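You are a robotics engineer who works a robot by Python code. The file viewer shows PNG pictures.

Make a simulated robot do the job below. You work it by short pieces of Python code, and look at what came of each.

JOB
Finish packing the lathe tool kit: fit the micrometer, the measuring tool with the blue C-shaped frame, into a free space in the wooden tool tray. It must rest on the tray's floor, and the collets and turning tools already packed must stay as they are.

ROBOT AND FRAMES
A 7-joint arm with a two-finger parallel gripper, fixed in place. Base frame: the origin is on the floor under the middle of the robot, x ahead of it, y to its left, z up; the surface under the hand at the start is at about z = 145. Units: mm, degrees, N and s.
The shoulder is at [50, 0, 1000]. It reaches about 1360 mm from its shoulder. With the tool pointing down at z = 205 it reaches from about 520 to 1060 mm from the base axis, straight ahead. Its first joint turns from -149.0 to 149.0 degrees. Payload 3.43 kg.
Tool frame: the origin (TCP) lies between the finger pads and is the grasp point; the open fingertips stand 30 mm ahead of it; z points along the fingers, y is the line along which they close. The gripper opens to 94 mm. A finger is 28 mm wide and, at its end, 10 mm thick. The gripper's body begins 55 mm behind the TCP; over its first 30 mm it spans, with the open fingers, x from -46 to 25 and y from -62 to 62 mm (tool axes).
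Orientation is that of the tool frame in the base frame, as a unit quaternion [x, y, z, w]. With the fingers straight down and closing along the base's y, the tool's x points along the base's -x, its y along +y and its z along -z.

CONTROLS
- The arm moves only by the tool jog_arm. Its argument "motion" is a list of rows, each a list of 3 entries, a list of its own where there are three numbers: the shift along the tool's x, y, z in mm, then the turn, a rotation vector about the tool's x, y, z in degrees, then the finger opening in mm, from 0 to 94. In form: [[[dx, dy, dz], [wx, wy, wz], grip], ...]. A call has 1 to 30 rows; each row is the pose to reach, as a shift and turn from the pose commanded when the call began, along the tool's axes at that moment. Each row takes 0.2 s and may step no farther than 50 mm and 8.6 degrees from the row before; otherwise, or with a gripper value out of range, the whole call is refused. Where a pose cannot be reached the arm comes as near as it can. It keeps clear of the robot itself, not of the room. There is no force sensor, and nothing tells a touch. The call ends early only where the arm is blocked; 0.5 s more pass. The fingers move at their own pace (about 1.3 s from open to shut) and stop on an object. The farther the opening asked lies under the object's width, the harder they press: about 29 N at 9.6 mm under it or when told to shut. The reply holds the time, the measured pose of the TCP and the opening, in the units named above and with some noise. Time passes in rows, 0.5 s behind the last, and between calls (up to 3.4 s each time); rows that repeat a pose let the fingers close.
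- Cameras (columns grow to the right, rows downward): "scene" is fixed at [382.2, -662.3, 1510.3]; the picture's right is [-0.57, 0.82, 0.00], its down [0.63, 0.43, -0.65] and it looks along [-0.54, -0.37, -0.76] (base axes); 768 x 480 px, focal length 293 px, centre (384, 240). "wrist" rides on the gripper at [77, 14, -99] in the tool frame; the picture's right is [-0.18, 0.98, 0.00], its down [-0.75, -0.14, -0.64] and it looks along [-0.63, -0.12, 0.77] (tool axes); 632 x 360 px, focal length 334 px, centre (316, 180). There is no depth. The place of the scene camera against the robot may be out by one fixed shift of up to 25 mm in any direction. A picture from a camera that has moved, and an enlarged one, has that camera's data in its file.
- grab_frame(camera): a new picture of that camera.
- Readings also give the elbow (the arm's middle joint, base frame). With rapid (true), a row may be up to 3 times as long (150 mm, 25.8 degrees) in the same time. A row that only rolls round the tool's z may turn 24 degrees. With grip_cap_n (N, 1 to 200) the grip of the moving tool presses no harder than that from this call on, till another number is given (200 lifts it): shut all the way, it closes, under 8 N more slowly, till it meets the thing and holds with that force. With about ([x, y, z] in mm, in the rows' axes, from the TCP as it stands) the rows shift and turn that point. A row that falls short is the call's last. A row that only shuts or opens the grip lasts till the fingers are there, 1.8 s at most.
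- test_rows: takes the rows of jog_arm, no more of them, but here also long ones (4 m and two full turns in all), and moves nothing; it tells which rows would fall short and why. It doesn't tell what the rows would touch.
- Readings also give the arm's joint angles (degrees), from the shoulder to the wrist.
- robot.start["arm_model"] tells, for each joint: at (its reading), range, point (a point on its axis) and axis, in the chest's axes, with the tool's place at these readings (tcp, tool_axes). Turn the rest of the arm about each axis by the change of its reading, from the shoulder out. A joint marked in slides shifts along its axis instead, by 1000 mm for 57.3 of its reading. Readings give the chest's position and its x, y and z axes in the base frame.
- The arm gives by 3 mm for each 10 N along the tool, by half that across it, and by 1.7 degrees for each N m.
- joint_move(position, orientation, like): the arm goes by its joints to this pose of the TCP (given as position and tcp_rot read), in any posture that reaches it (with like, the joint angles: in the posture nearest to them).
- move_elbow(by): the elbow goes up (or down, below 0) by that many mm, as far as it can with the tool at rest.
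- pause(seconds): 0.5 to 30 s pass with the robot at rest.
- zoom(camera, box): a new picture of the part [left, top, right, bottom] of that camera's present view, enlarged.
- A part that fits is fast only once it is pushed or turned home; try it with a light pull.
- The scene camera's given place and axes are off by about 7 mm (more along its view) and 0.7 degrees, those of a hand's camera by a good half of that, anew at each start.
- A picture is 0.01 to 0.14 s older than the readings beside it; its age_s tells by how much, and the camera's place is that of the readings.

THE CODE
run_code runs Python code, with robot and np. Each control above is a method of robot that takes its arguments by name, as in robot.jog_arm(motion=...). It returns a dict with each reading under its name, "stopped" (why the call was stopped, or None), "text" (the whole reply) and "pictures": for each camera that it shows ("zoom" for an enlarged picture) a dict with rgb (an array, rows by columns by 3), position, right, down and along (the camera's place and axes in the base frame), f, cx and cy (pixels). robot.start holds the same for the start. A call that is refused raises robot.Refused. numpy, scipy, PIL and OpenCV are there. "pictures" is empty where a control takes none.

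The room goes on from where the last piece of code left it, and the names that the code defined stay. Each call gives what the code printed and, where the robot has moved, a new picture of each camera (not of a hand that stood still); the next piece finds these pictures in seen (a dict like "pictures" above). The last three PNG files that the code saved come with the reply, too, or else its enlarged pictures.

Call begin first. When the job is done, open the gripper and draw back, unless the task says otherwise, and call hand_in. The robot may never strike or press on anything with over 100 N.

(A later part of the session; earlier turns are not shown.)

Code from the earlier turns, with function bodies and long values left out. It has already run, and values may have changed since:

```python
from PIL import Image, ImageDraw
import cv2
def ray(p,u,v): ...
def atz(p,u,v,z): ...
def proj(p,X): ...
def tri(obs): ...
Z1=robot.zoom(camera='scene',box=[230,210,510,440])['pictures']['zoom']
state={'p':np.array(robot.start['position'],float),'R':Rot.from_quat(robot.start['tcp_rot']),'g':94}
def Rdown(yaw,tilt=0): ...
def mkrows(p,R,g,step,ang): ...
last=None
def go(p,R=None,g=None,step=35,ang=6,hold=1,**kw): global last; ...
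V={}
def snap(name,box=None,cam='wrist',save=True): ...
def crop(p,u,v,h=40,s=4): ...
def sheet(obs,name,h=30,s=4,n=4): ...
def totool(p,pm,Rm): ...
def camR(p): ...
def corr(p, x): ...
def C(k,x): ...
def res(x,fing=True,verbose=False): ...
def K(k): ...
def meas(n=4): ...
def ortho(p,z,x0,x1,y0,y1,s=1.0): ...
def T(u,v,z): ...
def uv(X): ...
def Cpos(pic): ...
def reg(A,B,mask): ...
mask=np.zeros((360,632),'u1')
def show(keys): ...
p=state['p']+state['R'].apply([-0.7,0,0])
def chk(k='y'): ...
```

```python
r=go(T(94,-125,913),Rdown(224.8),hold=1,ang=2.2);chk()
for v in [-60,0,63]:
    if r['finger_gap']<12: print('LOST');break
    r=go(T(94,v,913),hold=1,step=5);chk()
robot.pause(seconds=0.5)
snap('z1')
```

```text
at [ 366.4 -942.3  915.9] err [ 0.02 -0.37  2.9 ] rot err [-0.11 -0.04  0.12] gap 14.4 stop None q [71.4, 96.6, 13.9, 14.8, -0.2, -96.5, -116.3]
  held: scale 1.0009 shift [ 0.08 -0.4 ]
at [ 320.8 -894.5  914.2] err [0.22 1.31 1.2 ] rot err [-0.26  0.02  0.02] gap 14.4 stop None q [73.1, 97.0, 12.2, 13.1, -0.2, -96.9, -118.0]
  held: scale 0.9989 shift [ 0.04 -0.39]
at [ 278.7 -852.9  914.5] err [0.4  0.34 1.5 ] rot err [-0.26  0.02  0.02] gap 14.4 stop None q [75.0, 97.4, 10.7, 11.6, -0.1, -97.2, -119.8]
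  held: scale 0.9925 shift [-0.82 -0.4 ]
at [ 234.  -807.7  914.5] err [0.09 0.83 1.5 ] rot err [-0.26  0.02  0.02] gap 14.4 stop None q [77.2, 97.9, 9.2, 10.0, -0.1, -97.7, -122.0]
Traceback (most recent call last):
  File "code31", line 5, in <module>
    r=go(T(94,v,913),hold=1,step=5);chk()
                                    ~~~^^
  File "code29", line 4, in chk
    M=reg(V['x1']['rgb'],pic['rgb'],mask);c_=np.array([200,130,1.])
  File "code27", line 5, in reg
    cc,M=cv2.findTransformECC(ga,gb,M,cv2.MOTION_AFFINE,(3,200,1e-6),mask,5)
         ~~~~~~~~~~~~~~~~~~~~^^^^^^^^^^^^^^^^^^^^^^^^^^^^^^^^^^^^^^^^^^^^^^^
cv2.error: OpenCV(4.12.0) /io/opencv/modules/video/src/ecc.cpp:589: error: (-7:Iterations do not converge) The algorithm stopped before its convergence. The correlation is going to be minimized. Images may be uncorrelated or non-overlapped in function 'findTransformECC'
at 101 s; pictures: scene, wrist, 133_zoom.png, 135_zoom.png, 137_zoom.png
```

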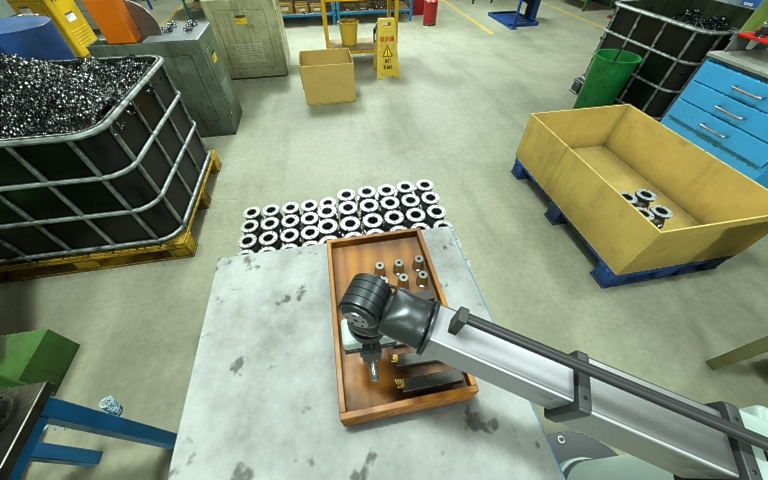

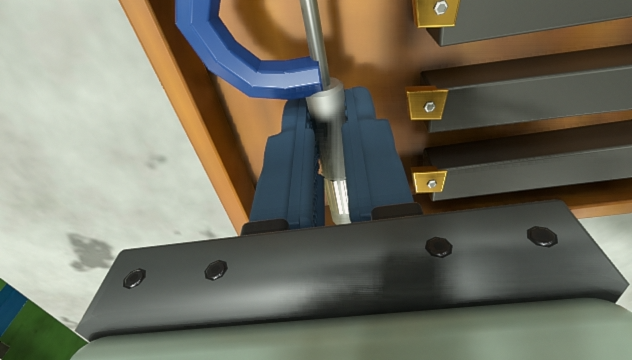

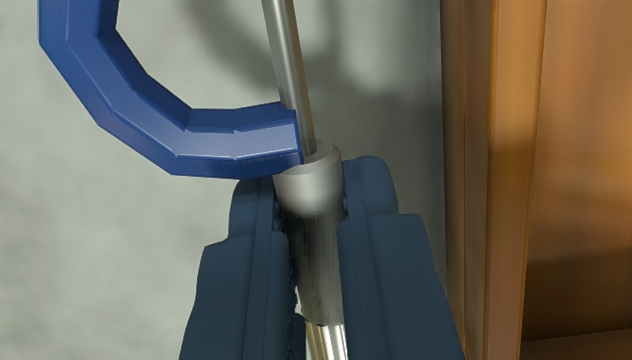

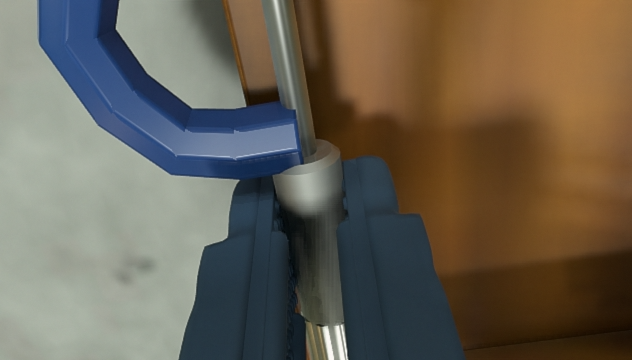

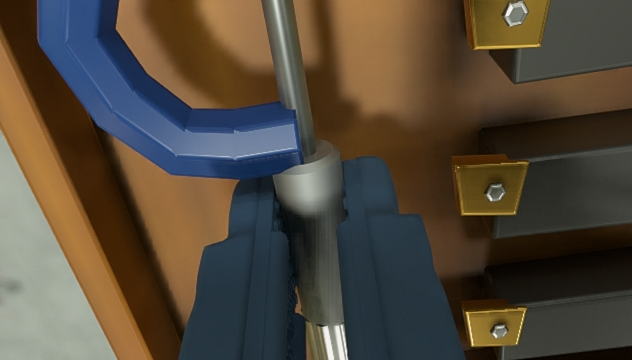

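```python
y=K('y');pm=np.array(last['position'])
print('tcp',uv(pm))
for nm,u,v,z in [('insert tip',452,157,866),('insert tip3',460,5,866),('insert tip1',462,307,866),('screw',495,193,867.5),('wall floor',180,330,839),('wall floor',130,210,839),('wall outer top',0,130,870),('wall outer top',108,359,870),('C outer',38,45,pm[2]-22),('barrel L',275,175,pm[2]-22),('barrel R',341,160,pm[2]-22),('finger R outer',422,214,pm[2]-15)]:
    print(nm,uv(atz(y,u,v,z)))
```

```text
tcp [ 93.35  63.53 914.5 ]
insert tip [ 95.29 102.71 866.  ]
insert tip3 [132.17 105.18 866.  ]
insert tip1 [ 43.02 104.94 866.  ]
screw [ 83.24 113.88 867.5 ]
wall floor [ 28.53   1.42 839.  ]
wall floor [ 82.57   0.89 839.  ]
wall outer top [125.55 -10.93 870.  ]
wall outer top [ 44.93 -14.   870.  ]
C outer [146.9   17.98 892.5 ]
barrel L [111.23  58.47 892.5 ]
barrel R [112.09  73.64 892.5 ]
finger R outer [ 99.35  89.75 899.5 ]
at 101 s; pictures: none, as the robot has not moved
```

```python
go(T(94,60,900),hold=0,step=3)
go(T(94,60,876),hold=2,step=3)
snap('y1',[200,0,460,200])
for z in [873,871,870,869,868,867,866]:
    r=go(T(94,60,z),hold=1,step=2)
    if r['position'][2]-z>3.0: print('contact');break
snap('y2',[200,0,460,200])
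```

```text
at [ 236.4 -809.2  900.5] err [0.38 1.46 0.5 ] rot err [-0.26  0.02  0.02] gap 14.4 stop None q [77.1, 97.0, 9.2, 10.0, -0.1, -96.8, -121.9]
at [ 235.4 -810.5  877.8] err [-0.62  0.16  1.8 ] rot err [-0.26  0.02  0.02] gap 14.4 stop None q [77.1, 95.3, 9.2, 10.0, -0.1, -95.1, -121.9]
at [ 237.6 -809.9  875. ] err [1.58 0.76 2.  ] rot err [-0.26  0.02  0.02] gap 14.4 stop None q [77.0, 95.1, 9.1, 10.0, -0.2, -95.0, -121.9]
at [ 236.3 -810.6  871.7] err [0.28 0.06 0.7 ] rot err [-0.19  0.17 -0.03] gap 14.4 stop None q [77.0, 94.9, 9.1, 10.0, -0.1, -94.8, -121.9]
at [ 234.8 -808.7  871.6] err [-1.22  1.96  1.6 ] rot err [-0.26  0.02  0.02] gap 14.4 stop None q [77.0, 94.9, 9.1, 9.9, -0.1, -94.7, -121.9]
at [ 234.8 -808.7  871.5] err [-1.22  1.96  2.5 ] rot err [-0.3   0.12  0.02] gap 14.4 stop None q [77.0, 94.9, 9.1, 9.9, -0.2, -94.7, -121.9]
at [ 234.8 -808.7  871.5] err [-1.22  1.96  3.5 ] rot err [-0.24  0.27 -0.03] gap 14.4 stop None q [77.0, 94.9, 9.1, 9.9, -0.3, -94.6, -121.9]
contact
at 107 s; pictures: scene, wrist, y1.png, y2.png
```

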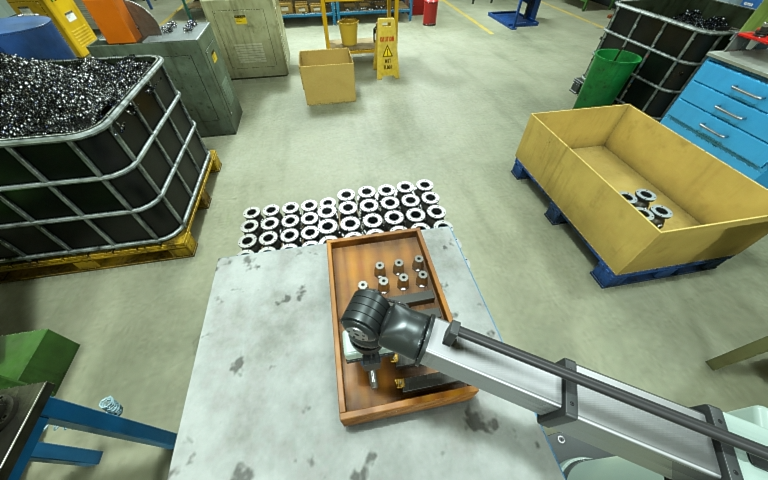

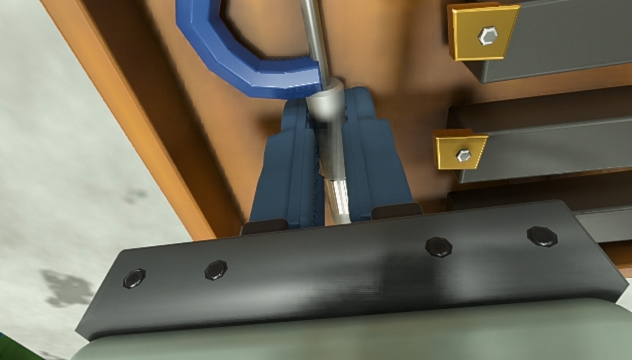

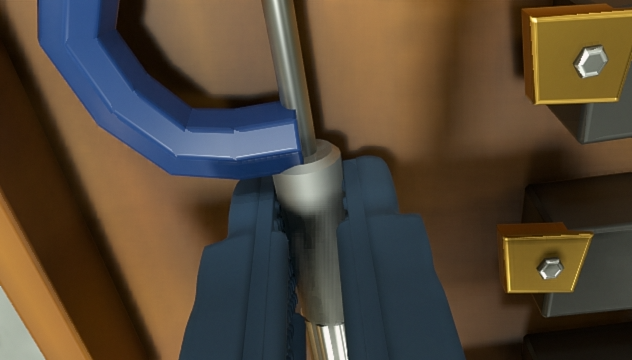

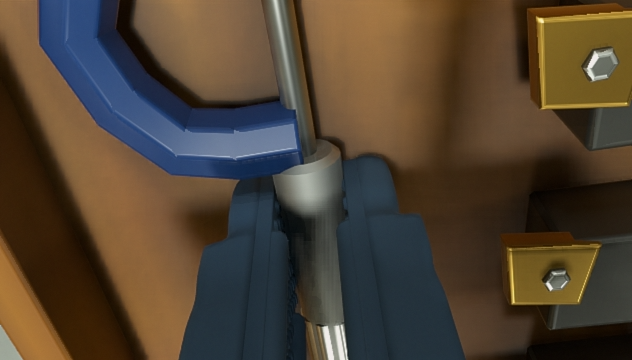

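```python
go(T(94,60,870),hold=1)
go(T(94,60,870),g=25,hold=4)
snap('y3',[200,0,460,200])
go(T(91,60,873),hold=1,step=2)
go(T(91,60,900),hold=0,step=4)
go(T(91,60,950),hold=2,step=12)
snap('y4')
```

```text
at [ 236.6 -809.4  870.4] err [0.58 1.26 0.4 ] rot err [-0.19  0.17  0.02] gap 14.4 stop None q [77.0, 94.9, 9.1, 10.0, -0.2, -94.7, -121.8]
at [ 235.1 -810.5  871.9] err [-0.92  0.16  1.9 ] rot err [-0.19  0.17  0.02] gap 25.4 stop None q [77.1, 94.9, 9.1, 10.0, -0.2, -94.7, -121.9]
at [ 238.3 -808.9  873.7] err [ 0.15 -0.35  0.7 ] rot err [-0.19  0.17  0.02] gap 25.4 stop None q [76.8, 95.1, 9.1, 9.9, -0.2, -95.0, -121.7]
at [ 238.1 -808.4  901.4] err [-0.05  0.15  1.4 ] rot err [-0.19  0.17  0.02] gap 25.4 stop None q [76.8, 97.0, 9.2, 10.0, -0.2, -96.9, -121.7]
at [ 238.5 -806.8  951.9] err [0.35 1.75 1.9 ] rot err [-0.19  0.17  0.02] gap 25.4 stop None q [76.8, 100.4, 9.4, 10.2, -0.2, -100.2, -121.7]
at 113 s; pictures: scene, wrist, y3.png, y4.png
```

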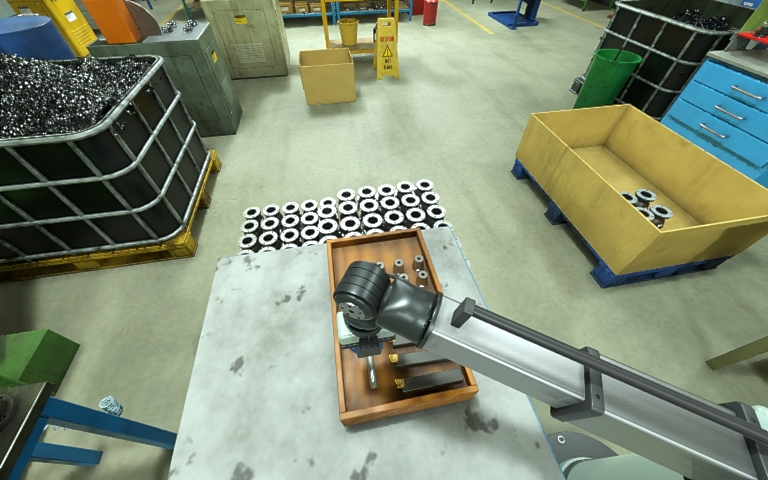

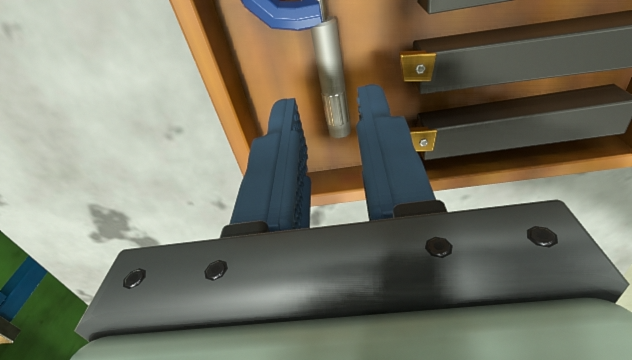

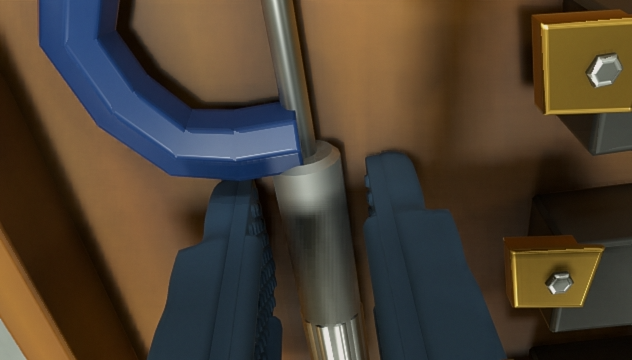

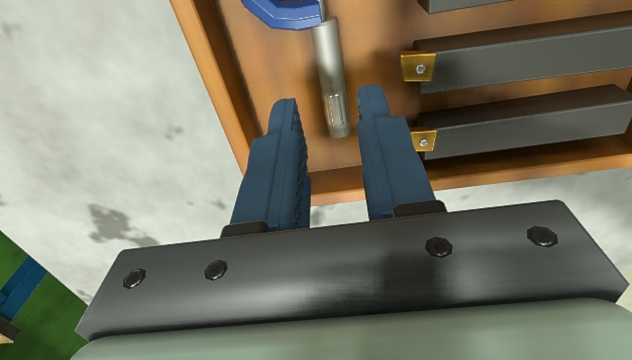

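```python
go(T(190,60,1000),g=94,hold=3,step=25)
snap('fin_w')
go([150,-880,1090],hold=0)
go([-300,-900,1090],Rdown(180),hold=2)
robot.pause(seconds=2)
Z2=robot.zoom(camera='scene',box=[230,210,510,440])['pictures']['zoom']
d=np.abs(cv2.GaussianBlur(Z2['rgb'],(5,5),0).astype(int)-cv2.GaussianBlur(Z1['rgb'],(5,5),0).astype(int)).max(-1)
dd=np.repeat(np.clip(d*3,0,255).astype('u1')[...,None],3,-1)
Image.fromarray(np.hstack([Z2['rgb'],dd])).save('fin.png')
snap('fin_z',[330,295,430,410],cam='scene')
```

```text
at [ 168.3 -879.  1002. ] err [ 0.4  -0.69  2.  ] rot err [-0.04  0.11  0.02] gap 93.5 stop None q [82.3, 102.9, 11.3, 12.1, -0.1, -102.8, -127.1]
at [ 150.3 -877.9 1094.6] err [0.3 2.1 4.6] rot err [-0.15  0.06  0.02] gap 93.5 stop None q [83.5, 108.4, 11.9, 12.7, -0.1, -108.2, -128.3]
at [-301.6 -899.1 1094.3] err [-1.6  0.9  4.3] rot err [ 0.23 -0.11  0.  ] gap 93.5 stop None q [111.4, 106.9, 14.3, 15.0, 0.1, -107.1, -111.4]
at 121 s; pictures: scene, wrist, fin_w.png, fin.png, fin_z.png
```

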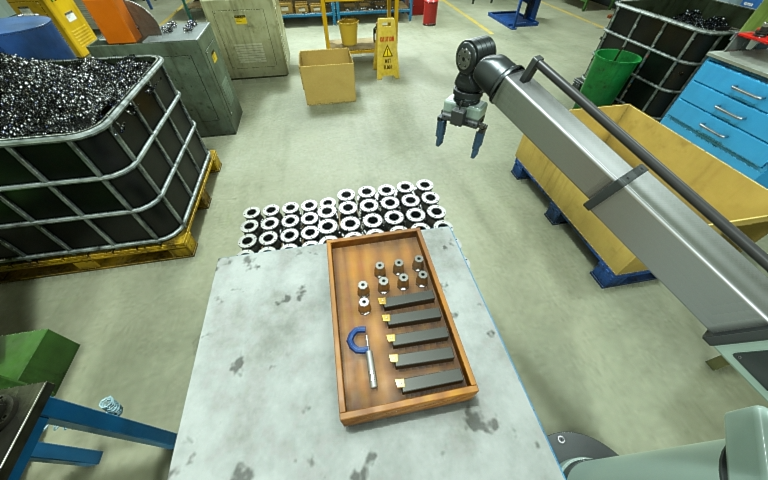

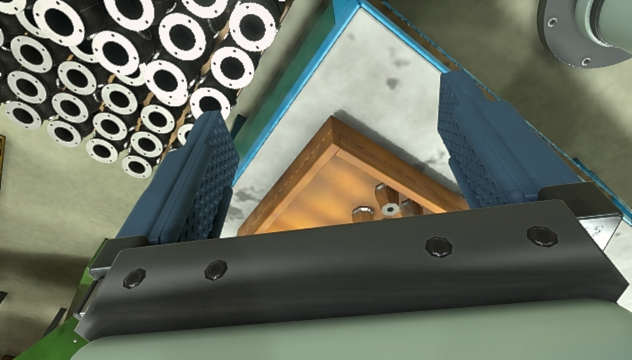

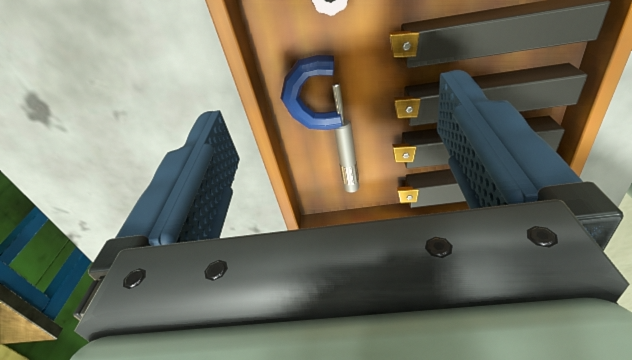

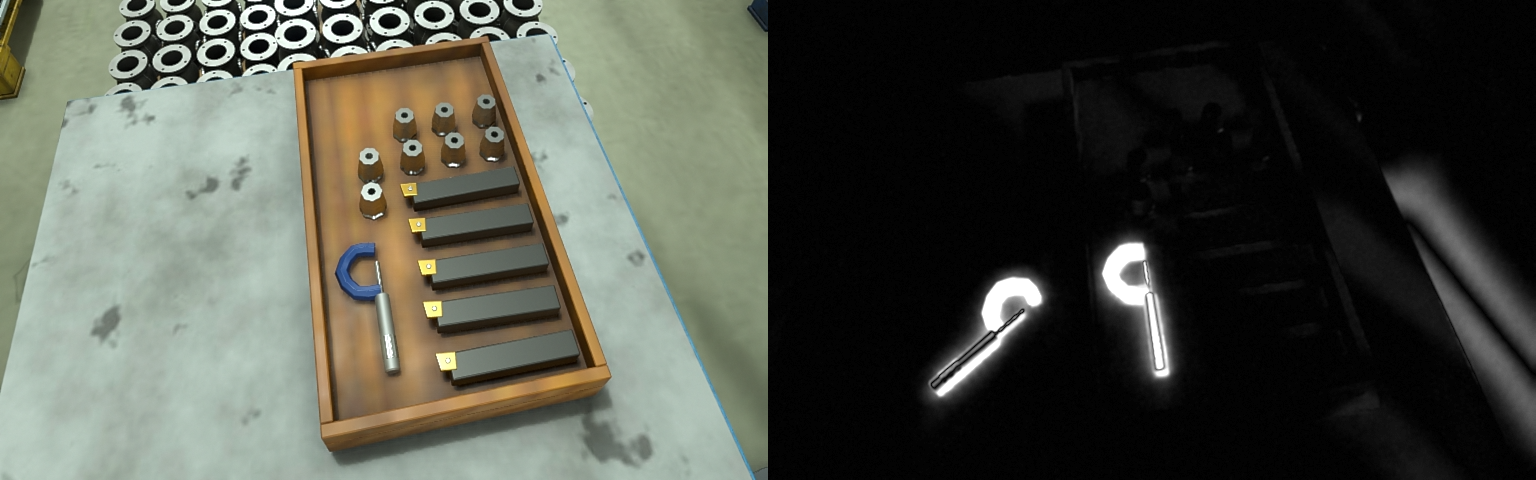

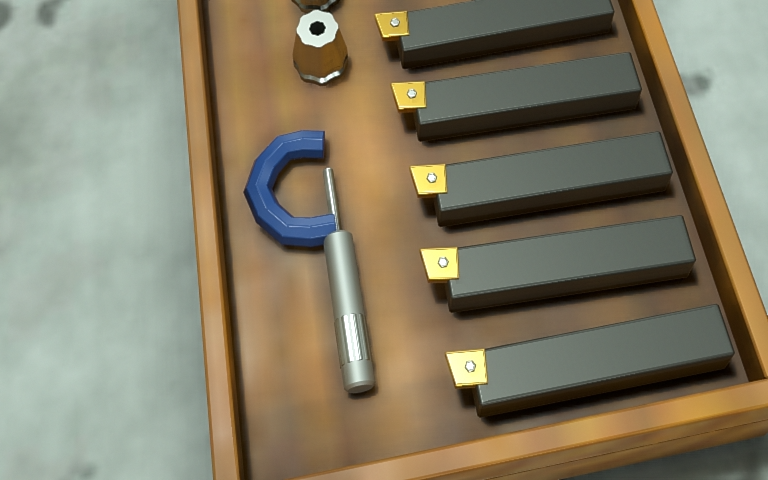

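Request:
hand_in()

```text
Handed in.
```

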